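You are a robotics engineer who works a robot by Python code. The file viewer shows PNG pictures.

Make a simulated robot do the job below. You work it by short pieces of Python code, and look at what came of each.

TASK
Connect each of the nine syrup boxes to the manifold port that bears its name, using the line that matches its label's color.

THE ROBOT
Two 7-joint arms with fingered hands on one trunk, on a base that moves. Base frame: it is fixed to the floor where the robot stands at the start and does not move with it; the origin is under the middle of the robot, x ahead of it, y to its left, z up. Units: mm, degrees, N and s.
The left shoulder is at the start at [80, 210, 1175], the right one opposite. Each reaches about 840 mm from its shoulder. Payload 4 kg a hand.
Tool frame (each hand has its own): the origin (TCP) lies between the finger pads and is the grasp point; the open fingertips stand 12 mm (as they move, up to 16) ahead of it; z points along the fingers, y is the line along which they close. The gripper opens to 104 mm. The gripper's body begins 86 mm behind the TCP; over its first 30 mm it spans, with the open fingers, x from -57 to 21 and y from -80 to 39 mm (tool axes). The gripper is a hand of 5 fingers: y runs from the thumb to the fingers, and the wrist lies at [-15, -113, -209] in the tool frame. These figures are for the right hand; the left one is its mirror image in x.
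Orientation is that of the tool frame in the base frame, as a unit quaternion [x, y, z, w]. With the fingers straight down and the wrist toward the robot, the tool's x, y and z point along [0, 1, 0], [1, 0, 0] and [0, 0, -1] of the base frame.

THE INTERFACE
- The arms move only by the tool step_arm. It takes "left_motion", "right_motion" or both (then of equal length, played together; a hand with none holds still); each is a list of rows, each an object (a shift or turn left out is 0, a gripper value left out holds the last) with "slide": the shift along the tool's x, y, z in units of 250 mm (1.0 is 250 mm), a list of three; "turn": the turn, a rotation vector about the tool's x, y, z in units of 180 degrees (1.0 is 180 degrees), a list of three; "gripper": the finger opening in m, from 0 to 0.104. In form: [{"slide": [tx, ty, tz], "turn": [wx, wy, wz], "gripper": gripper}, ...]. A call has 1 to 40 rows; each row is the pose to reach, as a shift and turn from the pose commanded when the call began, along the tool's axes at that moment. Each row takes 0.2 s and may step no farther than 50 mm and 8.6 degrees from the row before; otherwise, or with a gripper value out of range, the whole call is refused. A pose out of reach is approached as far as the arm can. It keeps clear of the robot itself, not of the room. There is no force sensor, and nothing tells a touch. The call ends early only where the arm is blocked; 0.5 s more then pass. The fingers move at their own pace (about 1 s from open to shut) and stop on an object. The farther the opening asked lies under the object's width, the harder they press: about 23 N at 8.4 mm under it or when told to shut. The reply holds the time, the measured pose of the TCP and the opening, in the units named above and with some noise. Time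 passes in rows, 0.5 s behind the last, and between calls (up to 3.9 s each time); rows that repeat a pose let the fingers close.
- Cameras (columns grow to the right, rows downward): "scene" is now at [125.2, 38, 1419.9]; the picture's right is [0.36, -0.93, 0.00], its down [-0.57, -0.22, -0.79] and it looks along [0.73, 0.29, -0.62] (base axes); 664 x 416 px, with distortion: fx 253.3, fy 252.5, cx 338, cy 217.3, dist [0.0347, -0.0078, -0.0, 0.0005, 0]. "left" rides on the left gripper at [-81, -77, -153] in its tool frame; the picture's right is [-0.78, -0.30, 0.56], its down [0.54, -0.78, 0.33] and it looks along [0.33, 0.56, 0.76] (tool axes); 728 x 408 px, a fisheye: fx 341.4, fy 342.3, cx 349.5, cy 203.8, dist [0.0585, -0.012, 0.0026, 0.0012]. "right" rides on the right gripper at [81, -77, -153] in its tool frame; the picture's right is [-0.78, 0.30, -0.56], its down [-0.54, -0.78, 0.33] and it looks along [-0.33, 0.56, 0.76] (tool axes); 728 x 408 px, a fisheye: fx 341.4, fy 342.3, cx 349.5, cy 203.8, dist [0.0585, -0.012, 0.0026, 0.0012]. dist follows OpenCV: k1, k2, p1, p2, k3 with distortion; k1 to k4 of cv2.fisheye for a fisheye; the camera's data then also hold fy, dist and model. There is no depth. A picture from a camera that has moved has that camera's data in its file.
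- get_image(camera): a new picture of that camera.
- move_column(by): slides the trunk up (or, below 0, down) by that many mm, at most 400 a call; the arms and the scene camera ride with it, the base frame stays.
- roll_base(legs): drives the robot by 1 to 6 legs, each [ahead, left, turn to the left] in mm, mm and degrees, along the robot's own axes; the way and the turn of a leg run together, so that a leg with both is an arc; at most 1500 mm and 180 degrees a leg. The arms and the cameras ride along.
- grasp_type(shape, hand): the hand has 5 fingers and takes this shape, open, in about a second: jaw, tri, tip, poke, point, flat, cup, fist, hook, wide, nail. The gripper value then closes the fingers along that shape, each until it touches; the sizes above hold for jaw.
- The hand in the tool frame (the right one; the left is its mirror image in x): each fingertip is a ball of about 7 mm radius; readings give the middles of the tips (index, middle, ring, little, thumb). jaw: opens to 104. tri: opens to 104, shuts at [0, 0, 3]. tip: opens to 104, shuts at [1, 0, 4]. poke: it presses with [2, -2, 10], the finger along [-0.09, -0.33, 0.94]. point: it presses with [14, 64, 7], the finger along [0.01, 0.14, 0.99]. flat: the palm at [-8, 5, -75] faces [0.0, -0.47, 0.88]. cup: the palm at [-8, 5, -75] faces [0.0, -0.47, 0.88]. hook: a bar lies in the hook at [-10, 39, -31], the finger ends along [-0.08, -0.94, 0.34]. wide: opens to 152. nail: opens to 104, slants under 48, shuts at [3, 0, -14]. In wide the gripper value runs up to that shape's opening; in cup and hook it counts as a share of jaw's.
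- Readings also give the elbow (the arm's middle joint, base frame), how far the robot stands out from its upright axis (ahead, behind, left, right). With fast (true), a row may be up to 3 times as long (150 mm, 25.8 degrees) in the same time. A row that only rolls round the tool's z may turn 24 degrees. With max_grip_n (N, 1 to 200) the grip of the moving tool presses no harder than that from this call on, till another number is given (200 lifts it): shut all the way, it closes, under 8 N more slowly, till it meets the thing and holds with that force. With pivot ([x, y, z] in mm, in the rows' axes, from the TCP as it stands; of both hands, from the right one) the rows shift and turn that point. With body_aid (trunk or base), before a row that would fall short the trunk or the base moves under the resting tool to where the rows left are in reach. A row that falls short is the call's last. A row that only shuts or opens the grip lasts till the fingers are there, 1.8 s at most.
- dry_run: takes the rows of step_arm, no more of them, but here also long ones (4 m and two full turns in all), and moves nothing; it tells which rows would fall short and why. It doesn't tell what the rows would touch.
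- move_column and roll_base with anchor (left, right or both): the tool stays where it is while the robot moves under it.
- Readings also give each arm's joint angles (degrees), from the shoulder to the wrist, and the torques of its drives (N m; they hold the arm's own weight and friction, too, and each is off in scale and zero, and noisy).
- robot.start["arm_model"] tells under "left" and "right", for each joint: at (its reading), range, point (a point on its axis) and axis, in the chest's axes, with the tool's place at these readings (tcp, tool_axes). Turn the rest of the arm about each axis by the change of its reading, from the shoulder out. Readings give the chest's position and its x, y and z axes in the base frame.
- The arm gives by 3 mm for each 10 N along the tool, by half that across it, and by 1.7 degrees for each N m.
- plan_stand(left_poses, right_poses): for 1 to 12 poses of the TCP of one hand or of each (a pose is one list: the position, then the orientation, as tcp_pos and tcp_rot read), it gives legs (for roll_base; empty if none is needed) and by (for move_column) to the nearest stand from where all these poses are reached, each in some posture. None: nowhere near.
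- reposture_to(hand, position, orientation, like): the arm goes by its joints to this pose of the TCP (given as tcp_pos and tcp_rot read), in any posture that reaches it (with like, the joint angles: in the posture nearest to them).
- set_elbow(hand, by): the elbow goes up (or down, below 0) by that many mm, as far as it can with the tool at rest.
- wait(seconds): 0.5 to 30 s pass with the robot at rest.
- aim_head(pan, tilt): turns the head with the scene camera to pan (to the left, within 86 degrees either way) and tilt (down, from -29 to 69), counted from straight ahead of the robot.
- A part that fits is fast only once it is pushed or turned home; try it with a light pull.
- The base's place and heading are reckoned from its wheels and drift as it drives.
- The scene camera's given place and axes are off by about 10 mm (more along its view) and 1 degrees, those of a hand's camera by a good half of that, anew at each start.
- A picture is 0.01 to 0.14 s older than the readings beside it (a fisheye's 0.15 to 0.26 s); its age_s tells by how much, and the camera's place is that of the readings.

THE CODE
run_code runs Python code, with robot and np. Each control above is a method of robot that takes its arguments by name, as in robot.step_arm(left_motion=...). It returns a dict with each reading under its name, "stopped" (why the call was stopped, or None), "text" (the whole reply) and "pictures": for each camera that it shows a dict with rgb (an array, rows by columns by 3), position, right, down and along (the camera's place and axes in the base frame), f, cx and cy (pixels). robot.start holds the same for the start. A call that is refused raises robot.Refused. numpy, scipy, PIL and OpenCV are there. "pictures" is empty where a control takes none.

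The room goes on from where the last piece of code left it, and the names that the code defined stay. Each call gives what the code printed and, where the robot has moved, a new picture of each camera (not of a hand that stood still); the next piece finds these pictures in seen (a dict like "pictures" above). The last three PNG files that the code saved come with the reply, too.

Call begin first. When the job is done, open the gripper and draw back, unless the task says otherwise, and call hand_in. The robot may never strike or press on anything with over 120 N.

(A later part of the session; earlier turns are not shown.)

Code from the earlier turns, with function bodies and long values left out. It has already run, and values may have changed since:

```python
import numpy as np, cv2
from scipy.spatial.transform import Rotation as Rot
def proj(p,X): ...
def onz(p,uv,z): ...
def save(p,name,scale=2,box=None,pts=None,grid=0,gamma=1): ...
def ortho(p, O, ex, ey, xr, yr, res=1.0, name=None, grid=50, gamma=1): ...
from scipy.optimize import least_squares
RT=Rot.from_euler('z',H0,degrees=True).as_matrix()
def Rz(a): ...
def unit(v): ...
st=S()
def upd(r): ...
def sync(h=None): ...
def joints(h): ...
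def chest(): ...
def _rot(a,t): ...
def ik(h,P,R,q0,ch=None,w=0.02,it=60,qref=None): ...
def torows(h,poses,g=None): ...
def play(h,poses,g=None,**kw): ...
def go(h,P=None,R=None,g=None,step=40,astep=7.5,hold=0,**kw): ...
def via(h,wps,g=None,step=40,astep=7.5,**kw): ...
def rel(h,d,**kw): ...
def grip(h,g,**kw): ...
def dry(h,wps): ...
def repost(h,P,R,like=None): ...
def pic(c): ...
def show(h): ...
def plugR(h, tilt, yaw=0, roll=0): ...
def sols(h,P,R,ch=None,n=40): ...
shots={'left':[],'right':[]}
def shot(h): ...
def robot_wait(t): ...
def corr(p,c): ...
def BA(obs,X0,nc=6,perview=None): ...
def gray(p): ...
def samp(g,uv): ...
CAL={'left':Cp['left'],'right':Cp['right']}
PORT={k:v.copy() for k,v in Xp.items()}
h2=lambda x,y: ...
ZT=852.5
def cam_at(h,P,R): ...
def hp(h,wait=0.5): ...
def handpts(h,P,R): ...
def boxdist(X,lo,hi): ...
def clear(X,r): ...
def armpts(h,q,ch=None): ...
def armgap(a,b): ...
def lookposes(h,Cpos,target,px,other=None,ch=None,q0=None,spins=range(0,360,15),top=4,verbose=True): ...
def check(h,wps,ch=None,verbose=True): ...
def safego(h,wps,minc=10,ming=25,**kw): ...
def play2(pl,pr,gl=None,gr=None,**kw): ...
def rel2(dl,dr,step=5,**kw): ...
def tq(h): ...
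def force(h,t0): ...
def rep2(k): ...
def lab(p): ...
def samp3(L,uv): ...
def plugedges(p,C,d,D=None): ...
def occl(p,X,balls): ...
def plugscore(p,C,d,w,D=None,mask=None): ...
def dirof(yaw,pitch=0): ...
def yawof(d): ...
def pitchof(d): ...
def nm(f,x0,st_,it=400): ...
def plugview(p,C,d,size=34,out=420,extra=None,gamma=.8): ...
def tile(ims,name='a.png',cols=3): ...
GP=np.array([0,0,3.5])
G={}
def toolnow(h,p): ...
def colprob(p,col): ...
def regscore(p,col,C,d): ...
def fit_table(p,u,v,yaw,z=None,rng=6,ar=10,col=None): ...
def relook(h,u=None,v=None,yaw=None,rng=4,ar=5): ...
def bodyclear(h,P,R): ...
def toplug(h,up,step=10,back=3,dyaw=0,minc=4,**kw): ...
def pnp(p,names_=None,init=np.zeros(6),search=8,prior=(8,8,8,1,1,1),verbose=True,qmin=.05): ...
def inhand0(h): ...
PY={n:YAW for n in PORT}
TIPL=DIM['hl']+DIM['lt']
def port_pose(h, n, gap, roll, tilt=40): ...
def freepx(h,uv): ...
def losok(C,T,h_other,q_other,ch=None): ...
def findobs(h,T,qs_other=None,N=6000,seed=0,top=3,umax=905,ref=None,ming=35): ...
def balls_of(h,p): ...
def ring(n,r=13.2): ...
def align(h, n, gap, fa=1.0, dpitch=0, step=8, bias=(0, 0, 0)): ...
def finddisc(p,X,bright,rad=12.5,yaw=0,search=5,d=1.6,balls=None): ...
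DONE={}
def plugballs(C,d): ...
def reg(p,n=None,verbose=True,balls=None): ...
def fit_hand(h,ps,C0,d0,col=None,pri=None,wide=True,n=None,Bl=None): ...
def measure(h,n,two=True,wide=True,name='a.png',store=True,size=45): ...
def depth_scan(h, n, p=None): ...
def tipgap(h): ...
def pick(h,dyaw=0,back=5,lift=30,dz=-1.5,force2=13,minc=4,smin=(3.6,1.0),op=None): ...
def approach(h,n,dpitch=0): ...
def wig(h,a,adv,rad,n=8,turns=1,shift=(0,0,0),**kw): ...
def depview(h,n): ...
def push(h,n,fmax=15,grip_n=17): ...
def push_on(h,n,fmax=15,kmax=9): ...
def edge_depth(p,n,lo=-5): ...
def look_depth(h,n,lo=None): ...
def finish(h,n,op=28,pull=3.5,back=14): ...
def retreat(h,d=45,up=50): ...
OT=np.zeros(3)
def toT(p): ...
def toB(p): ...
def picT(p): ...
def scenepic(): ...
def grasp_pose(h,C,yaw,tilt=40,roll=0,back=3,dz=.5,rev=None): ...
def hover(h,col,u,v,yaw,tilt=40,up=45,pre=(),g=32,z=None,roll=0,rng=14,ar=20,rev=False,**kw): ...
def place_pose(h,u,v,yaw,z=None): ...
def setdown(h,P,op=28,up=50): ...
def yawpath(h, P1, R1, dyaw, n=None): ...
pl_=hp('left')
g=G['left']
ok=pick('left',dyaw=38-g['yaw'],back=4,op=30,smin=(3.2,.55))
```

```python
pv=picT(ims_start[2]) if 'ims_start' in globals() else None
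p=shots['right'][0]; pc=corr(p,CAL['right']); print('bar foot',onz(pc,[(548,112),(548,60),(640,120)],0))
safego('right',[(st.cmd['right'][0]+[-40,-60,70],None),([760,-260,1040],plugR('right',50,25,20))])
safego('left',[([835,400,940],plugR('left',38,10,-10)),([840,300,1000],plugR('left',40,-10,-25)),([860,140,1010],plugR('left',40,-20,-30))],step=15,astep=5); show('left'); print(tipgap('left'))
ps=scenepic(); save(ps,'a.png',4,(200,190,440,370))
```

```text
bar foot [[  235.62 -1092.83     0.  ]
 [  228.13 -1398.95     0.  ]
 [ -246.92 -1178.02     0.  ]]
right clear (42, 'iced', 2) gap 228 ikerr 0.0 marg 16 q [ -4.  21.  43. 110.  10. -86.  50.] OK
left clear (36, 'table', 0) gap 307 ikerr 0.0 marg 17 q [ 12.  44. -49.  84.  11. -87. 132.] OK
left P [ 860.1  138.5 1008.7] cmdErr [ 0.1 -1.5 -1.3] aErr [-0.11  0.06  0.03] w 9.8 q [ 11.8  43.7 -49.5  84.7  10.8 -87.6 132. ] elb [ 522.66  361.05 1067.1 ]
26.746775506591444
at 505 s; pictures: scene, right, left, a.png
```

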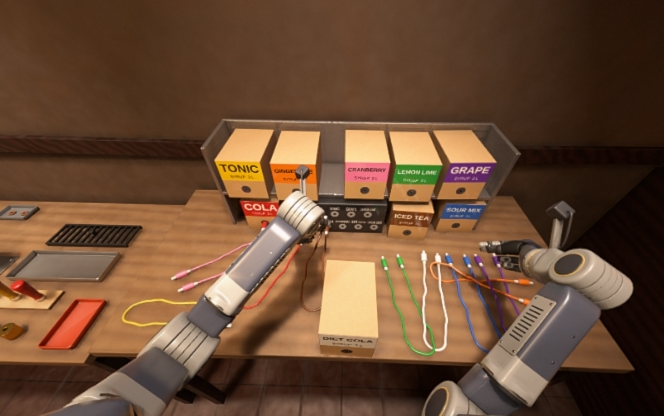

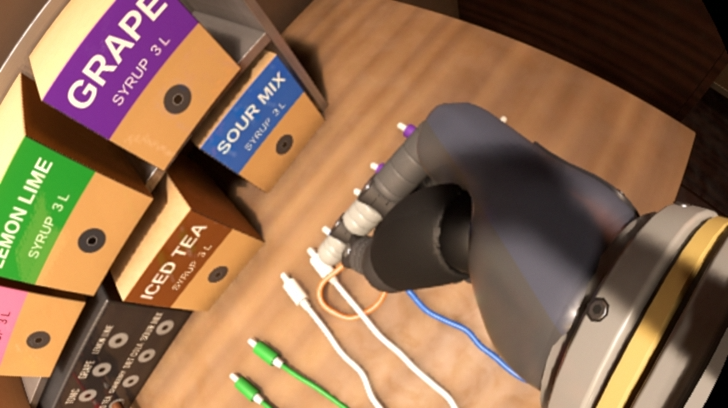

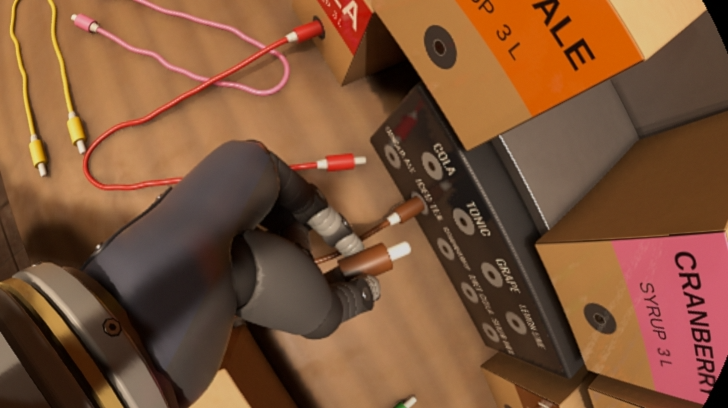

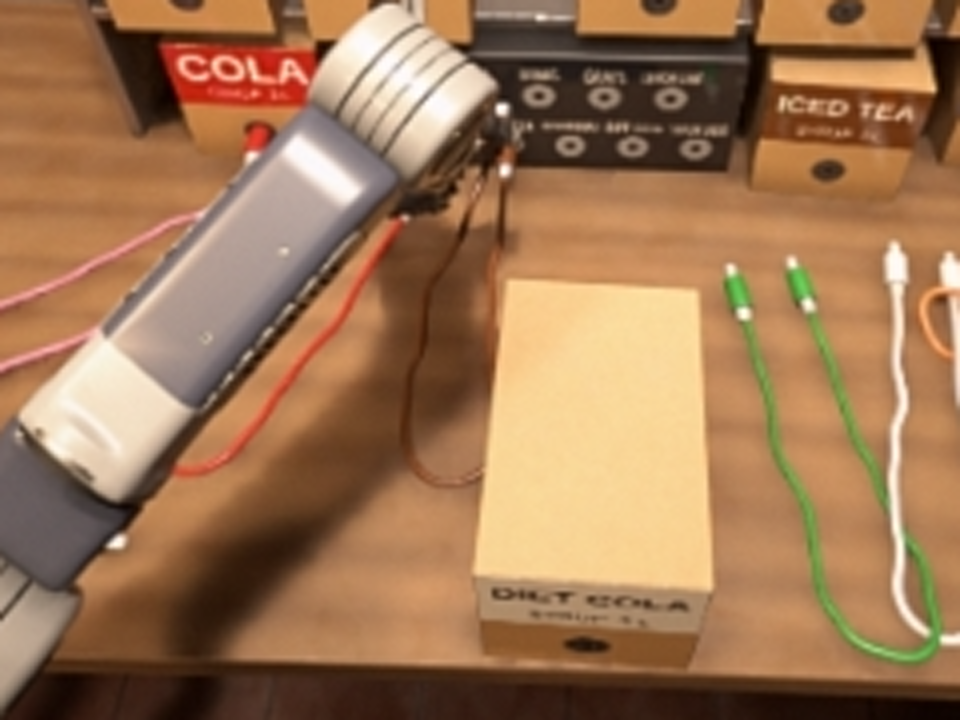

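```python
lib19=r'''
def rereg(search=9):
    global RT,OT
    ps=[scenepic()]+[hp(h,0) for h in ('left','right')]; ob=[]; B=[]
    for k in DONE: B+=plugballs(PORT[k]-dirof(PY[k])*15,dirof(PY[k]))
    for p in ps:
        for k in PORT:
            w=PORT[k]-p['position']; L=np.linalg.norm(w)
            if w@p['along']<20 or abs(unit(w)@dirof(PY[k]))<.3 or L>900 or k=='DIET': continue
            d=finddisc(p,PORT[k],k[0]=='m',rad=13.2,yaw=PY[k],search=search,d=max(1.5,L/p['f']),balls=np.array(B))
            if d and d['q']>.05 and abs(d['r']-13.2)<1.6: ob.append((p,k,d['uv']))
    c=np.array([960,50,0.])
    def f(x):  # true map point expressed in the present (drifted) frame
        return np.r_[np.concatenate([proj(p,Rz(x[2])@(PORT[k]-c)+c+[x[0],x[1],0])-uv for p,k,uv in ob]),x*[.02,.02,.3]]
    so=least_squares(f,np.zeros(3),loss='soft_l1',f_scale=.5); x=so.x
    print('rereg',[sum(o[0] is p for o in ob) for p in ps],x,'res',np.median(abs(so.fun)).round(2))
    Ri=Rz(-x[2]); t=c-Ri@(c+[x[0],x[1],0]); RT=(Ri@RT.T).T; OT=Ri@OT+t
    for h in st.cmd: st.cmd[h]=(Ri@st.cmd[h][0]+t,Ri@st.cmd[h][1])
def shift(dv,du=0,anchor=None):
    kw={'anchor':anchor} if anchor else {}
    r=upd(robot.roll_base(legs=[[du,dv,0]],**kw)); print(r['text'].split('clock')[0],end='')
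    robot_wait(.5); sync(); rereg(); print('chest',chest()[0])
'''
exec(lib19)
shift(-250); show('left'); print(tipgap('left'))
```

```text
rereg [8, 9, 2] [ 0.73 -4.8  -0.02] res 0.21
chest [ 251.77 -150.43 1293.1 ]
left P [ 857.86 -112.18 1008.7 ] cmdErr [ 0. -0.  0.] aErr [-0.  0. -0.] w 9.4 q [ 12.   43.6 -49.5  84.9  10.8 -87.6 131.9] elb [ 522.98  111.82 1068.  ]
25.329232124168314
at 512 s; pictures: scene, right, left
```

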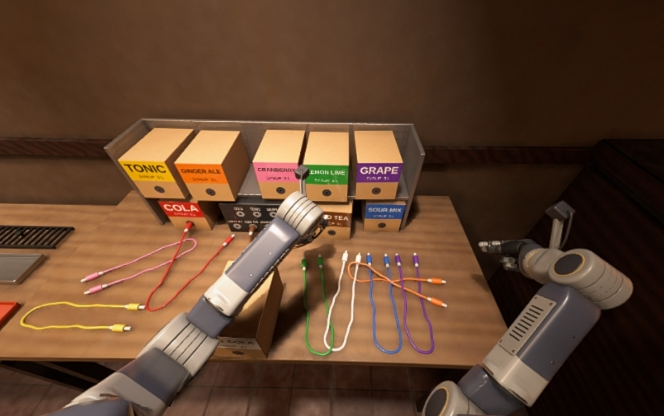

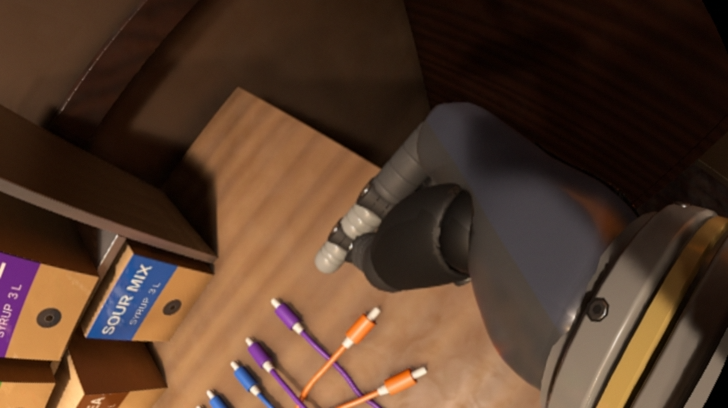

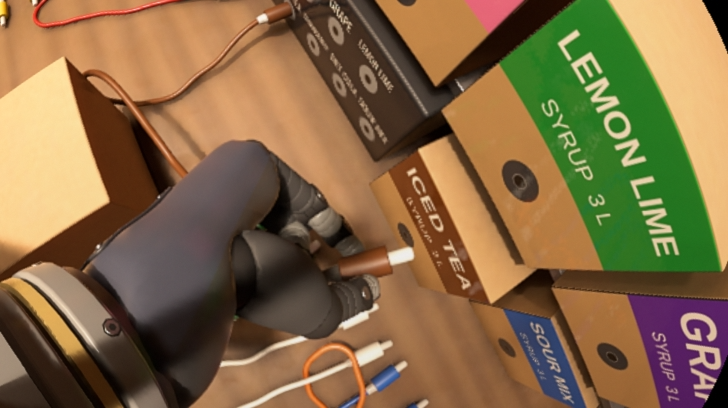

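```python
def inhand(h):
    g=G[h]; f=np.array(st.r[h+'_fingertips']); p=hp(h); P,R=p['T']; C0=P+R@g['Ct']; d0=R@g['dt']; ry=unit(C0-p['position'])
    C,d,s_=fit_hand(h,[p],C0,d0,g['col'],lambda C,d:(((C-C0)@ry)/1.0)**2*.3+(np.degrees((d-d0)@ry)/8)**2*.1)
    g['Ct'],g['dt']=R.T@(C-P),R.T@d; print('in hand',g['Ct'],g['dt'],s_,round(tipgap(h),1)); return plugview(p,C,d)
def prepose(h,n,roll,gap=30,pre=(),off=(-8,0,15),minc=3):
    P,R=port_pose(h,n,gap,roll); Pf,Rf=port_pose(h,n,-16,roll); qf,e=ik(h,Pf,Rf,joints(h)); print('final',qf.round(),round(e,1),bodyclear(h,Pf,Rf)[0])
    ok=safego(h,list(pre)+[(P+np.array(off),R),(P,R)],minc=minc,step=15,astep=5)
    G[h]['qf']=ik(h,Pf,Rf,joints(h))[0]; return ok
im=inhand('left')
prepose('left','ICED',-28,gap=25); im2=inhand('left'); tile([im,im2])
out=findobs('right',PORT['ICED']+[-20,0,0],[joints('left'),G['left']['qf']],N=12000,umax=880)
```

```text
in hand [-5.41 -2.88  6.66] [-0.77  0.01  0.64] [3.56] 25.3
final [ -4.  47. -49.  49.   2. -68. 153.] 0.1 (np.float64(23.388099410325026), 'iced', 0)
left clear (8, 'table', 0) gap 244 ikerr 0.0 marg 18 q [  0.  40. -52.  61.  -1. -74. 154.] OK
in hand [-2.55 -3.34  5.49] [-0.8  -0.26  0.55] [4.2] 26.0
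433 P [ 848. -287.  932.] cam [ 840. -425. 1050.] q [-13.  35.  48.  63.  26. -86.  58.] 34 table 104
439 P [ 854. -226.  924.] cam [ 859. -331. 1072.] q [-18.  38.  40.  61.  19. -81.  51.] 34 table 46
444 P [ 828. -296.  917.] cam [ 849. -396. 1068.] q [-11.  37.  40.  65.  13. -91.  55.] 28 table 112
at 516 s; pictures: scene, left, a.png
```

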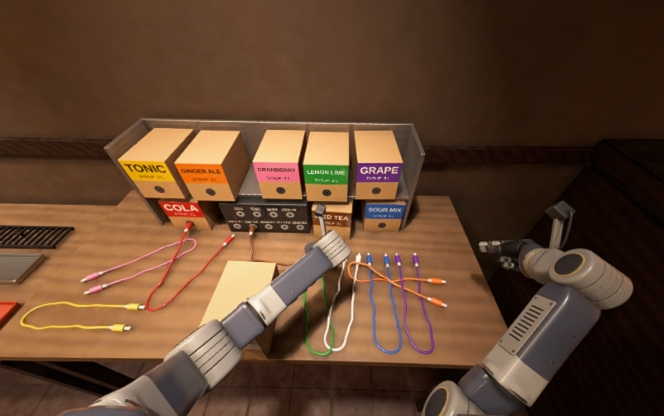

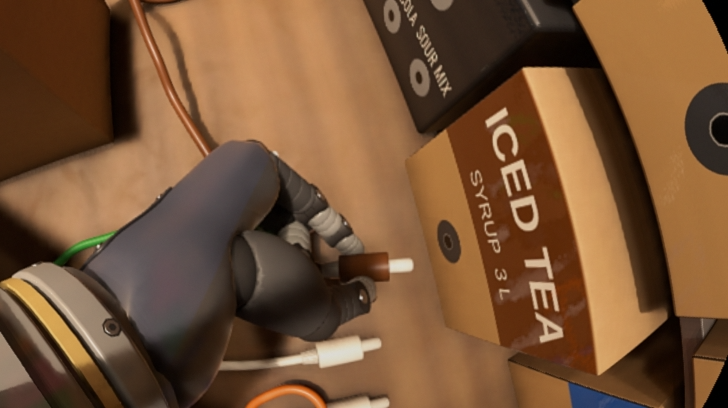

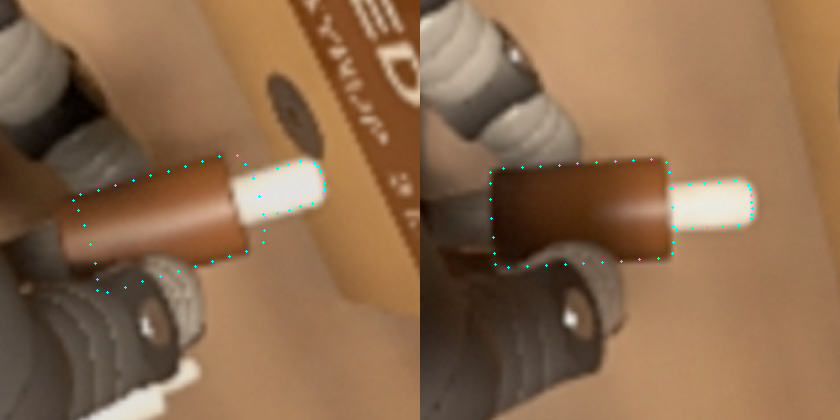

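```python
lib20=r'''
def align_pose(h,n,gap,fa=1.,dpitch=0):
    g=G[h]; a=dirof(PY[n],dpitch); P,R=g['cmd']; Pt,Rt=g['ps'][0]['T']
    dR=Rot.from_rotvec(Rot.align_vectors([a],[g['dw']])[0].as_rotvec()*fa).as_matrix()
    tip=g['Cw']+g['dw']*TIPL; want=PORT[n]-dirof(PY[n])*gap
    return P+(want-dR@(tip-Pt)-Pt),dR@R
def approach(h,n,dpitch=0,smin=3.0,cmin=-3):
    measure(h,n,name=None); g=G[h]; ims=list(g['ims'])
    if min(g['s2'])<smin: tile(ims); raise RuntimeError('poor fit')
    for it in range(3):
        big=max(abs(g['ea'][0]),abs(g['ea'][1]-dpitch))>5
        gap=12 if big and it<2 else 5
        P,R=align_pose(h,n,gap,1,dpitch); Pf,Rf=align_pose(h,n,-19,1,dpitch); c=bodyclear(h,Pf,Rf)
        ok,c2,gp=check(h,[(P,R)]); okf=dry(h,[(P,R),(Pf,Rf)]).startswith('every')
        print('final clearance',round(c[0][0]),c[0][1:],'reach',okf)
        if c[0][0]<cmin or not ok or not okf or c2<-2 or gp<15: tile(ims); raise RuntimeError('clearance')
        go(h,P,R,step=8,astep=4); measure(h,n,name=None,wide=big)
        if gap==5: break
    if np.hypot(*g['e'][1:])>.9 or max(abs(g['ea'][0]),abs(g['ea'][1]-dpitch))>2.5:
        go(h,*align_pose(h,n,3.5,.8,dpitch),step=8,astep=4); measure(h,n,name=None,wide=False,size=36)
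    tile(g['ims'])
    return np.hypot(*g['e'][1:])<1.4 and min(g['s2'])>=smin
'''
exec(lib20)
o=out[0]
safego('right',[(o[1]+[-30,-40,70],o[2]),(o[1],o[2])],g=0)
print(approach('left','ICED'))
```

```text
right clear (34, 'table', 2) gap 111 ikerr 0.0 marg 14 q [-13.  35.  47.  63.  27. -85.  58.] OK
 reg left 3 seen [-0.2 -1.6 -0.   0.  -0.  -0.1]; reg right 10 seen [ 0.8  0.2 -0.  -0.2 -0.1 -0. ];
tip-port [-30.19  -5.75   8.16] yaw/pitch -12.1 19.5 score [4.12, 4.16] Ct [-2.55 -2.96  6.6 ] dt [-0.84 -0.32  0.44] w 10.7
left clear (9, 'table', 0) gap 97 ikerr 0.1 marg 19 q [-15.  60. -41.  30.  14. -84. 151.] OK
final clearance -18 ('rack', 6) reach True
Traceback (most recent call last):
  File "code74", line 28, in <module>
    print(approach('left','ICED'))
          ~~~~~~~~^^^^^^^^^^^^^^^
RuntimeError: clearance
at 524 s; pictures: scene, right, a.png
```

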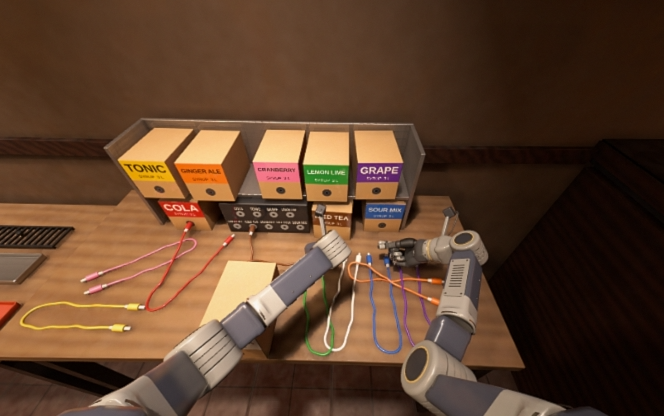

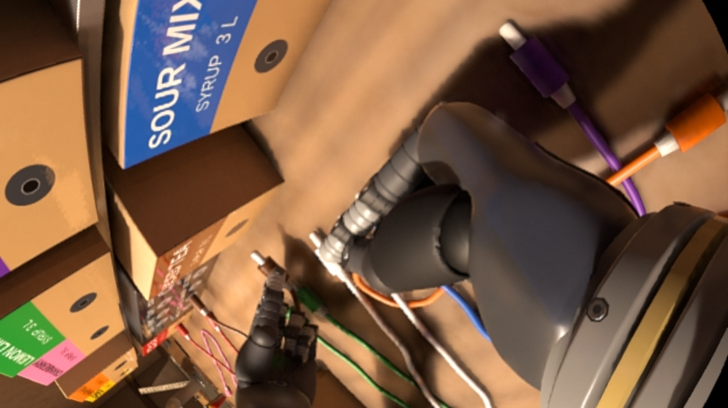

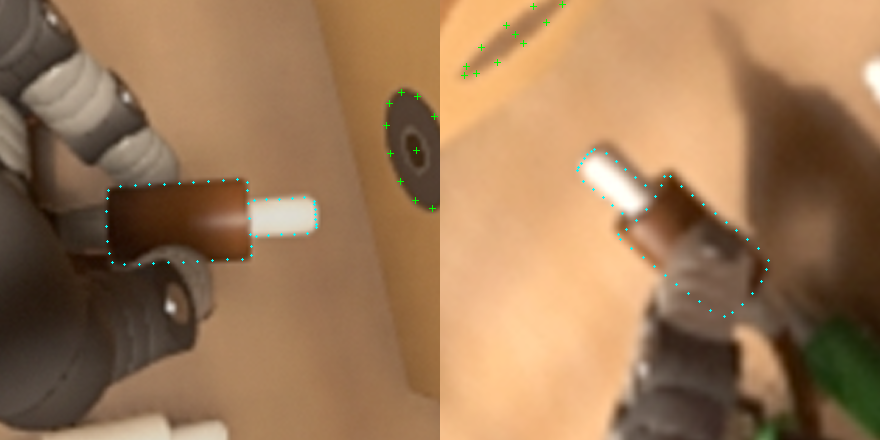

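```python
lib21=r'''
def push(h,n,fmax=15,grip_n=17):
    g=G[h]; a=dirof(PY[n]); ev=np.cross([0,0,1],a); e=g['e']; d=g['dw']; lat=d-a*(d@a); big=np.linalg.norm(lat)>.05
    rel(h,a*(-e[0]-1.5)-ev*e[1]*.7-np.array([0,0,e[2]*.7])-lat*2,**({} if big else {'max_grip_n':grip_n})); robot_wait(.5); g['t0']=tq(h)
    wig(h,a,5,.7,n=6); F=force(h,g['t0']); dd=look_depth(h,n); print('enter',F,dd)
    if big:
        lever=(g['Ct']+g['dt']*TIPL-GP)@g['dt']-2; P,R=st.cmd[h]
        play(h,[(P+(lat*lever+a*1.5)*k/5,R) for k in range(1,6)]); g['dt0']=g['dt']
        piv=g['Ct']-g['dt']*((g['Ct']-GP)@g['dt']); s_=(g['Ct']-piv)@g['dt']; g['dt']=R.T@a; g['Ct']=piv+s_*g['dt']
        F=force(h,g['t0']); dd=look_depth(h,n); print('straight',F,dd); grip(h,0,max_grip_n=grip_n)
    return push_on(h,n,fmax)
'''
exec(lib21)
print(approach('left','ICED',dpitch=8))
```

```text
reg left 3 seen [-0.2 -1.6 -0.1  0.  -0.  -0.1]; reg right 10 seen [ 0.8  0.2 -0.  -0.2 -0.1 -0. ];
tip-port [-30.18  -5.75   8.16] yaw/pitch -12.1 19.5 score [4.13, 4.04] Ct [-2.54 -2.97  6.59] dt [-0.84 -0.32  0.44] w 10.7
left clear (6, 'table', 0) gap 97 ikerr 0.0 marg 16 q [-10.  53. -43.  42.   9. -81. 156.] OK
final clearance 4 ('iced', 0) reach True
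 reg left 3 seen [ 0.8 -0.9  0.3  0.   0.  -0.1]; reg right 9 seen [ 0.7  0.5 -0.2 -0.1 -0.  -0. ];
tip-port [-11.9   -0.01  -3.31] yaw/pitch 1.1 5.7 score [3.64, 3.96] Ct [-2.4  -2.81  6.86] dt [-0.84 -0.28  0.46] w 10.7
left clear (8, 'table', 0) gap 98 ikerr 0.3 marg 16 q [-10.  52. -43.  43.   7. -79. 156.] OK
final clearance 6 ('iced', 0) reach True
 reg left 4 seen [-0.3 -1.1  0.5 -0.1  0.  -0. ]; reg right 9 seen [ 1.2  0.4 -0.3 -0.1 -0.1 -0.1];
tip-port [-5.1   0.16  0.39] yaw/pitch 0.1 6.9 score [3.22, 4.13] Ct [-2.16 -2.65  7.07] dt [-0.83 -0.27  0.48] w 10.7
True
at 536 s; pictures: scene, left, a.png
```

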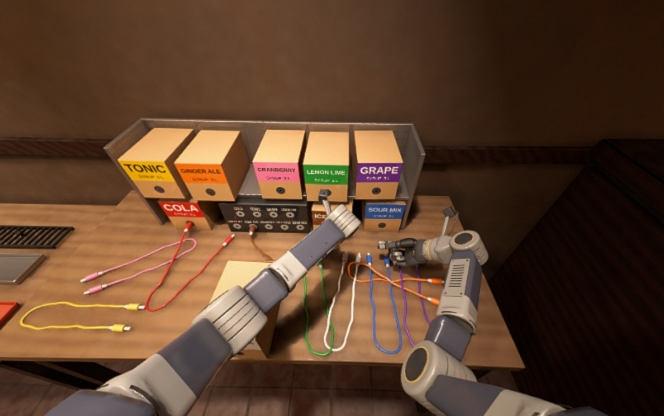

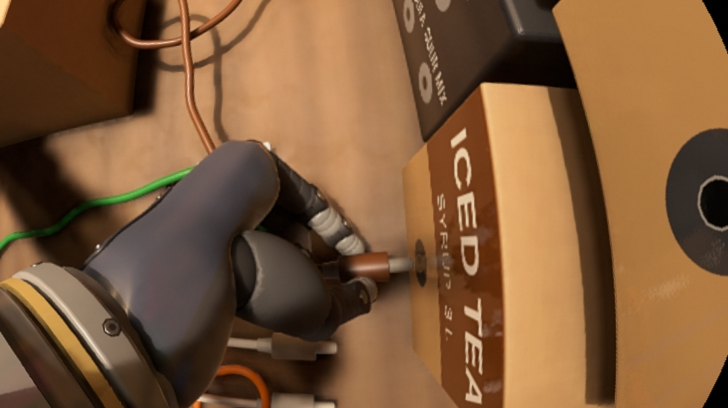

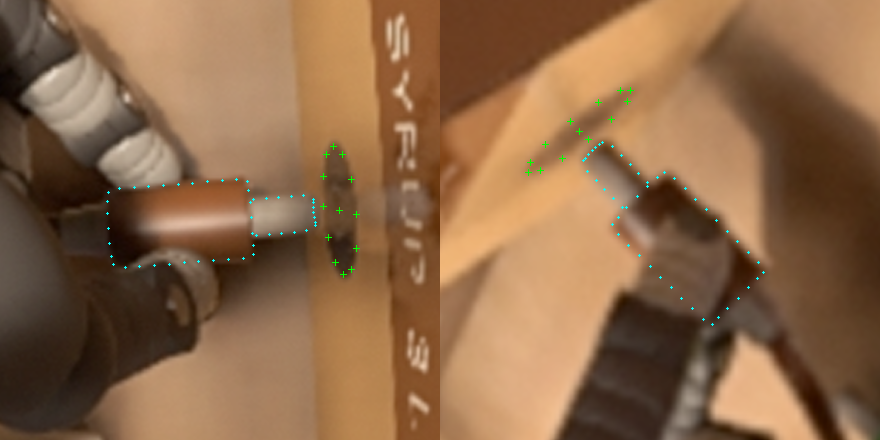

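```python
print(push('left','ICED'))
```

```text
enter [ 2.67 -0.05 -0.32] (-0.5, 11.0, 3.0)
straight [ 3.26 -0.1   1.23] (3.3, 19.2, 3.8)
0 [ 1.57 -0.72  0.24] (6.4, 18.8, 7.7) 25.4
1 [ 2.58 -1.02  0.72] (6.9, 16.9, 9.7) 25.3
2 [ 5.95 -0.49 -0.13] (7.2, 19.2, 11.1) 25.1
3 [12.03 -1.27 -0.8 ] (7.5, 15.6, 12.6) 24.8
4 [12.21 -0.2  -1.24] (8.8, 19.9, 13.1) 24.2
5 [10.6   0.65  0.37] (11.0, 10.7, 15.2) 23.2
6 [ 8.47 -0.15 -0.31] (12.2, 13.5, 17.6) 24.7
True
at 568 s; pictures: scene, left, a.png
```

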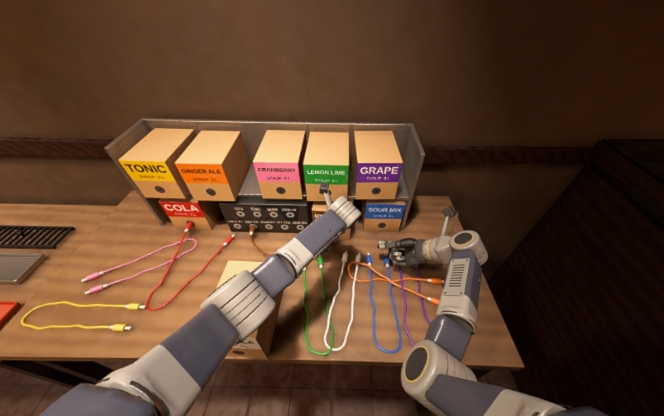

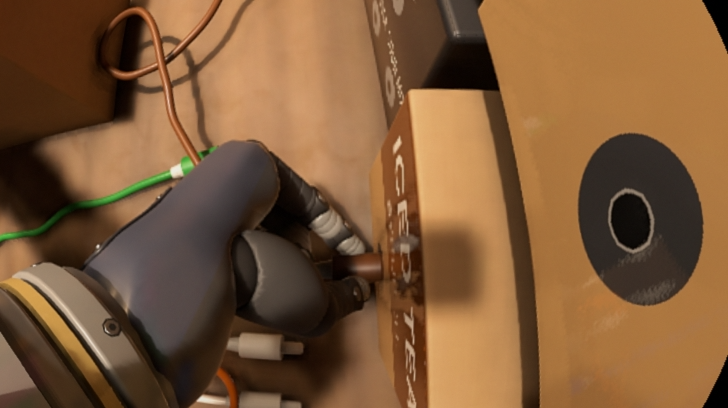

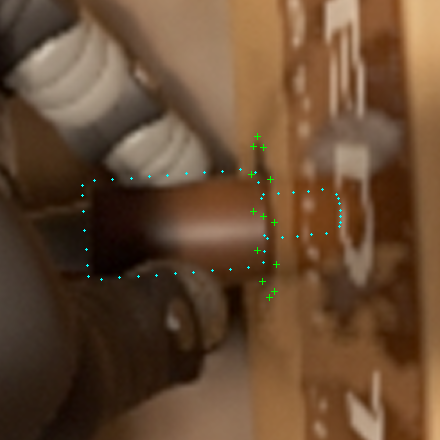

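```python
ok=finish('left','ICED'); print(ok)
p=reg(hp('right',0),'ICED'); a=dirof(PY['ICED']); print(edge_depth(p,'ICED',2))
tile([depview('left','ICED'),plugview(p,PORT['ICED']-a*14,a,size=36,out=440,extra=ring('ICED'))])
```

```text
seat [11.38 -0.35 -0.74]
pull [-3.5   2.06  3.22] depth (12.5, 12.2, 15.7)
free depth (12.8, 10.8, 2.4)
True
 reg right 8 TARGET NOT SEEN [ 1.5  0.5 -0.9 -0.  -0.  -0. ];(14.0, 29.3)
at 580 s; pictures: scene, left, a.png
```

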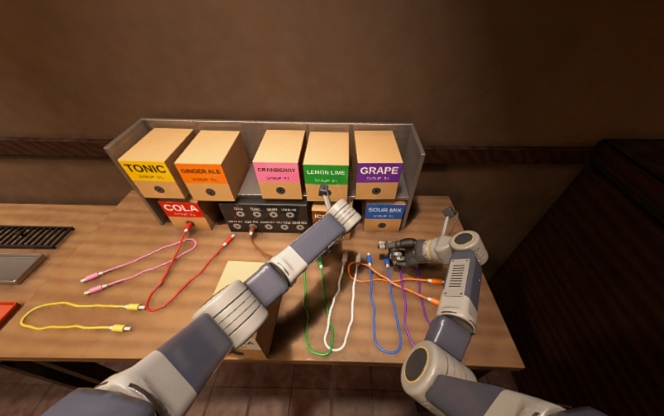

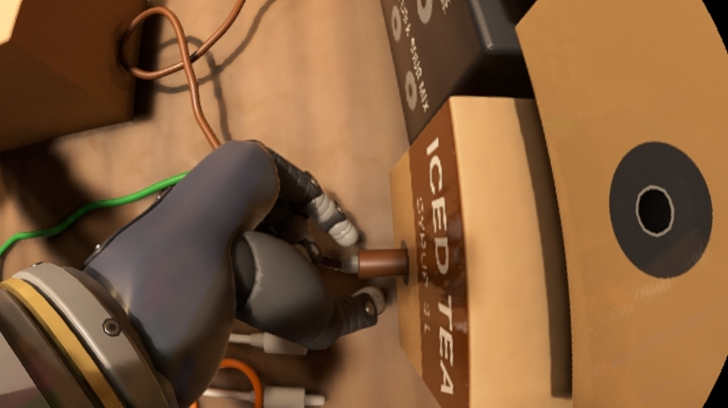

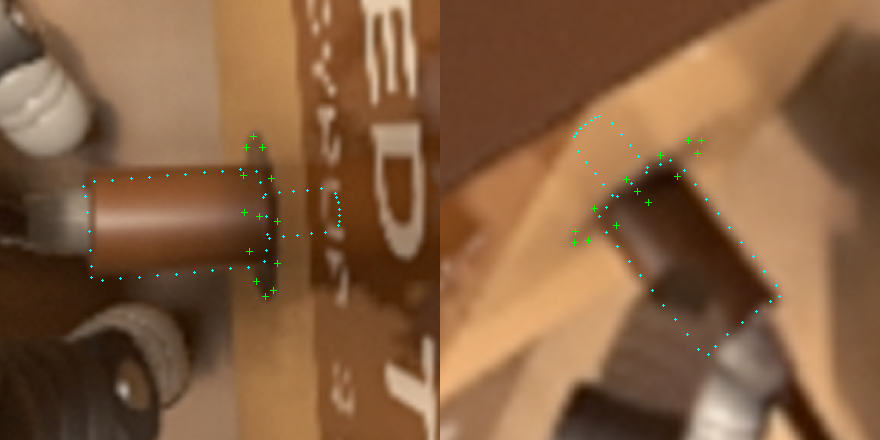

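```python
retreat('left')
safego('right',[(st.cmd['right'][0]+[-40,-60,80],None),([680,-400,1020],plugR('right',35,10,10))],g=32)
safego('left',[([800,-40,1060],plugR('left',42,-25,-30)),([740,120,1110],plugR('left',50,-40,-25))])
pr_=hp('right'); ps=scenepic()
ortho(pr_,[0,0,ZT+5],[0,1,0],[1,0,0],(20,-580),(1000,520),0.6,'a.png',50)
ortho(ps,[0,0,ZT+5],[0,1,0],[1,0,0],(300,-580),(1000,520),0.8,'b.png',50)
```

```text
left clear (17, 'iced', 1) gap 112 ikerr 0.0 marg 16 q [ -3.  51. -44.  66.   8. -99. 154.] OK
right clear (50, 'table', 2) gap 137 ikerr 0.0 marg 11 q [-32.   3.  26. 128. -27. -95.  89.] OK
left clear (29, 'diet', 15) gap 162 ikerr 0.0 marg 15 q [ 60.  32. -37. 116.  40. -96.  79.] OK
at 591 s; pictures: scene, right, left, a.png, b.png
```

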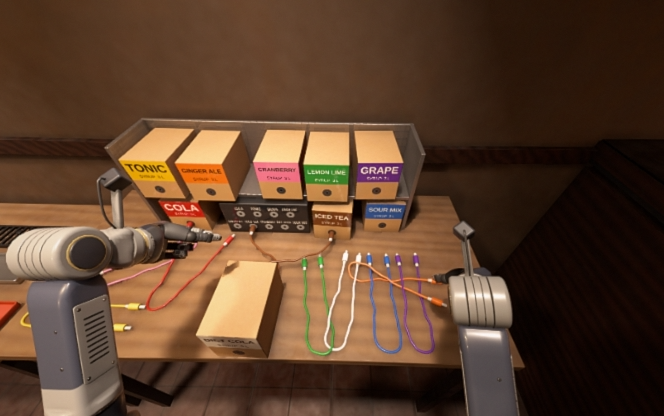

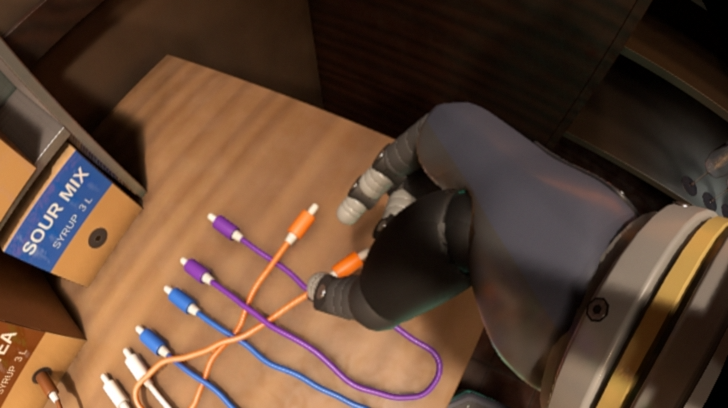

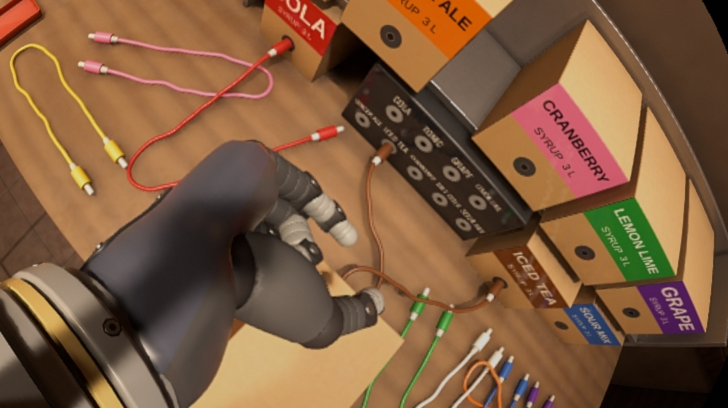

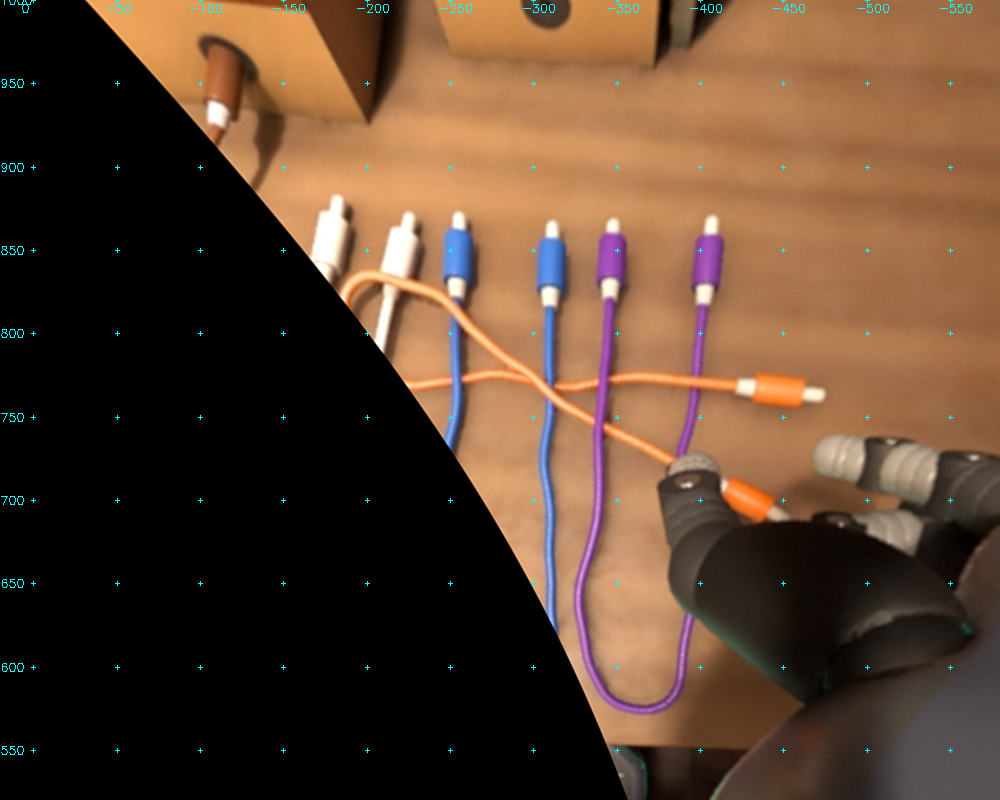

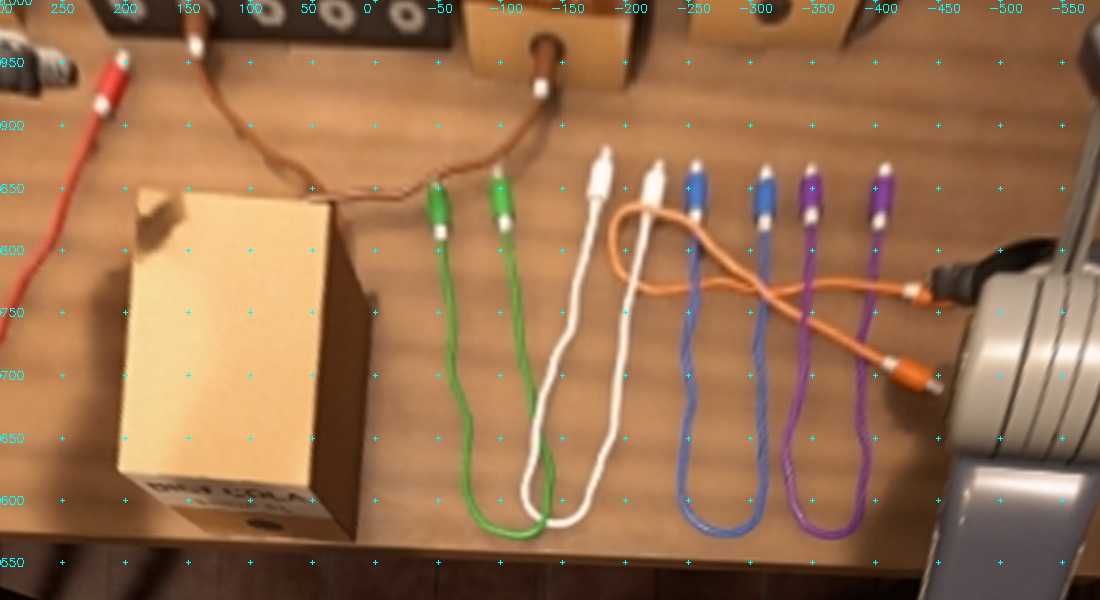

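```python
im=hover('right','purple',841,-347,-2,tilt=30,pre=[([780,-370,960],plugR('right',30,0,0))],g=24,rng=8,ar=10); tile([im]); show('right')
```

```text
right clear (45, 'table', 0) gap 238 ikerr 0.0 marg 21 q [-35.  30.  20.  69. -54. -84. 117.] OK
plug [ 840.82 -347.1   860.5 ] 1.4 score [4.41 1.42] tool-cmd [ 1.85 -0.68  1.14] [ 0.24 -2.05 -0.13]
right P [ 832.71 -326.32  908.9 ] cmdErr [ 0.24 -2.05 -0.13] aErr [-0.26 -0.05 -0.11] w 24.0 q [-34.3  29.5  19.4  70.  -53.9 -84.  116.8] elb [ 434.68 -285.46 1022.9 ]
at 594 s; pictures: scene, right, a.png
```

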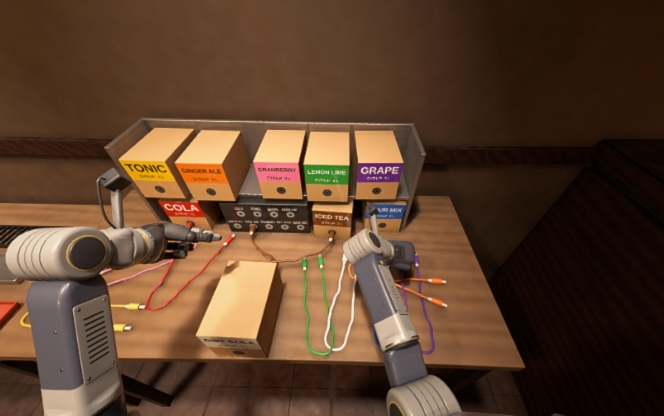

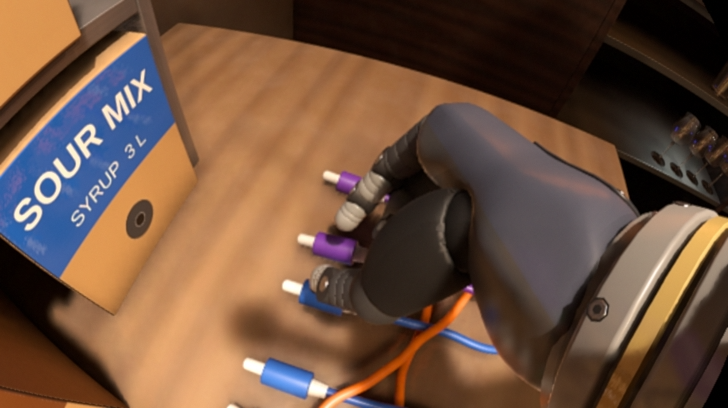

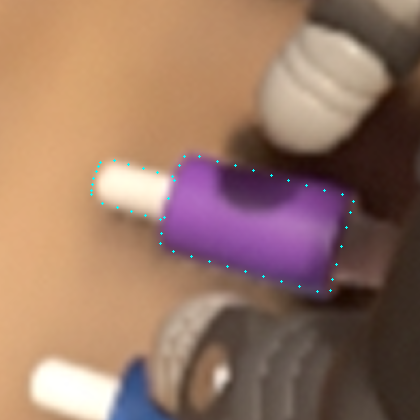

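```python
ok=pick('right',back=2,op=23,smin=(3.3,.8)); print(ok)
if ok:
    safego('right',[([825,-370,960],None),([760,-480,1000],plugR('right',35,-10,20)),([690,-565,985],plugR('right',35,-20,35))],step=15,astep=5); print(tipgap('right'))
ps=scenepic(); save(ps,'b.png',4,(330,210,560,400))
```

```text
plug [ 840.56 -347.22  860.5 ] 1.4 score [4.1  1.26] tool-cmd [ 1.53 -1.11  0.04] [-0.17 -0.44  0.21]
plug [ 840.52 -346.92  860.5 ] 1.8 score [4.41 1.48] tool-cmd [0.14 0.16 0.85] [-0.82 -0.96  0.71]
F [-0.03  0.17 -1.16] tips above axis -0.2 Ct [3.01 0.99 4.99]
tip gaps 27.0 25.8 25.8
in hand [ 3.11 -0.53  5.06] [0.86 0.   0.51] pitch -1.1 [5.18]
True
right clear (51, 'table', 0) gap 276 ikerr 0.0 marg 19 q [ -8.  19.  48. 111. -10. -96.  85.] OK
26.80783467570628
at 606 s; pictures: scene, right, a.png, b.png
```

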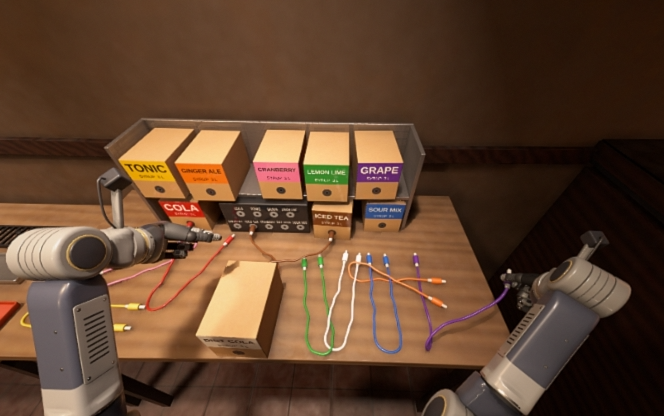

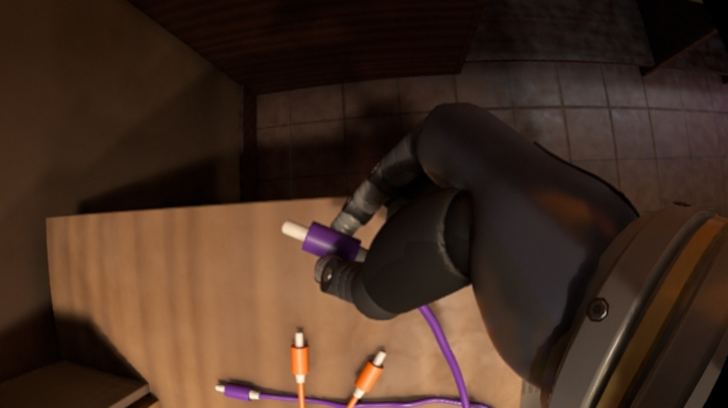

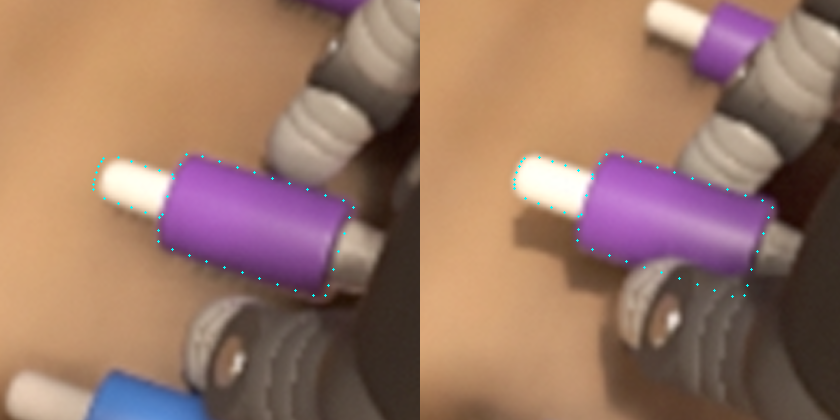

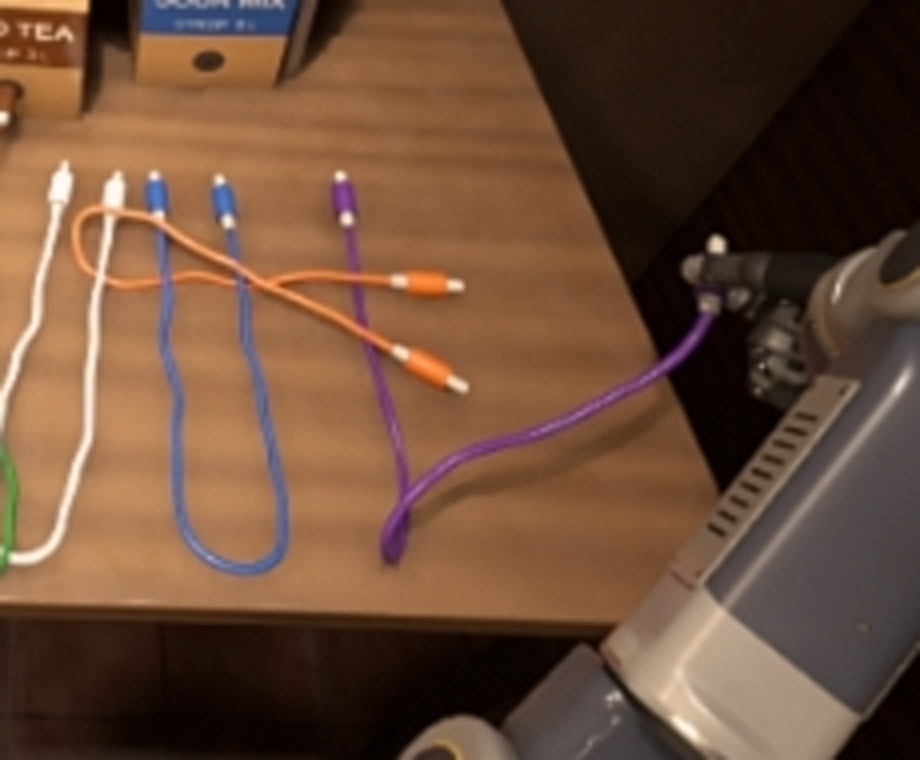

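```python
im=hover('left','orange',700,-433,-116,tilt=38,pre=[([760,-80,1100],plugR('left',45,-70,-15)),([730,-330,1000],plugR('left',38,-105,0))],g=30,rng=12,ar=15); tile([im]); show('left')
g=G['left']; print(bodyclear('left',*grasp_pose('left',g['C'],g['yaw'],38)))
```

```text
left clear (26, 'diet', 15) gap 89 ikerr 0.0 marg 19 q [ -9.  44. -66.  64.  40. -35.  52.] OK
plug [ 699.34 -427.98  860.5 ] -124.6 score [4.87 1.03] tool-cmd [ 1.96 -3.52 -1.74] [ 1.25 -4.42 -1.86]
left P [ 689.19 -415.86  906.9 ] cmdErr [ 1.25 -4.42 -1.86] aErr [-0.06 -0.   -0.12] w 30.7 q [-10.   43.5 -65.7  63.1  39.  -34.5  52.3] elb [ 533.42   38.36 1070.1 ]
((np.float64(25.889642486655248), 'table', 0), np.float64(0.06551059438303494))
at 611 s; pictures: scene, left, a.png
```

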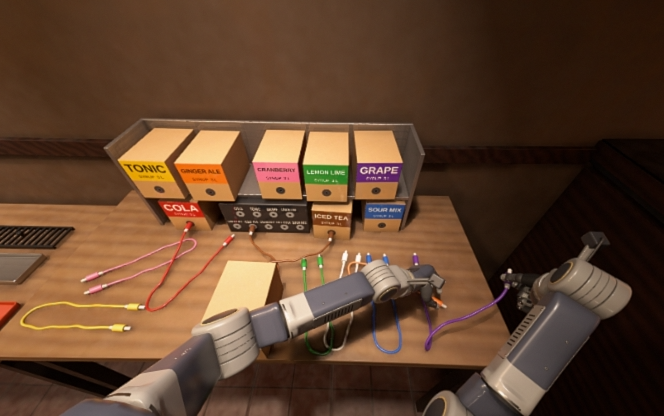

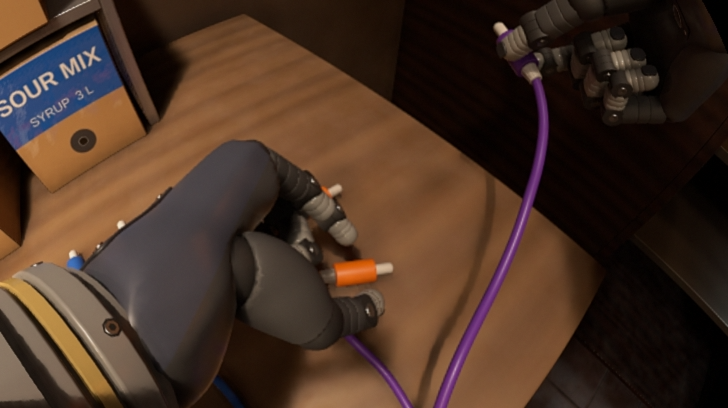

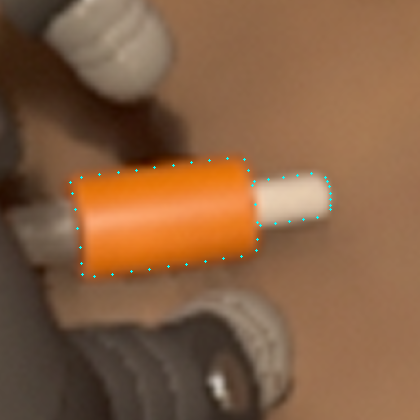

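```python
ok=pick('left',back=4,op=28,smin=(3.3,.7),dyaw=4); print(ok)
if ok:
    safego('left',[([720,-420,940],plugR('left',38,-115,0)),([790,-360,1010],plugR('left',38,-85,-10)),([850,-230,1050],plugR('left',40,-45,-20)),([865,-60,1010],plugR('left',40,-15,-30))],step=15,astep=5); print(tipgap('left'))
ps=scenepic(); save(ps,'b.png',4,(270,210,560,400))
```

```text
plug [ 699.25 -428.08  860.5 ] -124.4 score [4.54 1.09] tool-cmd [ 1.63  0.27 -0.63] [ 0.01  0.02 -1.3 ]
plug [ 698.24 -427.75  860.5 ] -125.2 score [4.67 1.03] tool-cmd [ 0.17 -1.57 -0.9 ] [-0.79 -0.65 -0.68]
F [-0.23  0.65  1.22] tips above axis -1.3 Ct [-2.28 -0.72  3.67]
tip gaps 26.9 24.4 24.4
in hand [-1.91 -0.58  4.02] [-0.78 -0.07  0.62] pitch -0.5 [4.76]
True
left clear (29, 'diet', 15) gap 107 ikerr 0.0 marg 27 q [ 15.  40. -44.  86.   7. -88. 128.] OK
25.430886732475532
at 627 s; pictures: scene, left, a.png, b.png
```

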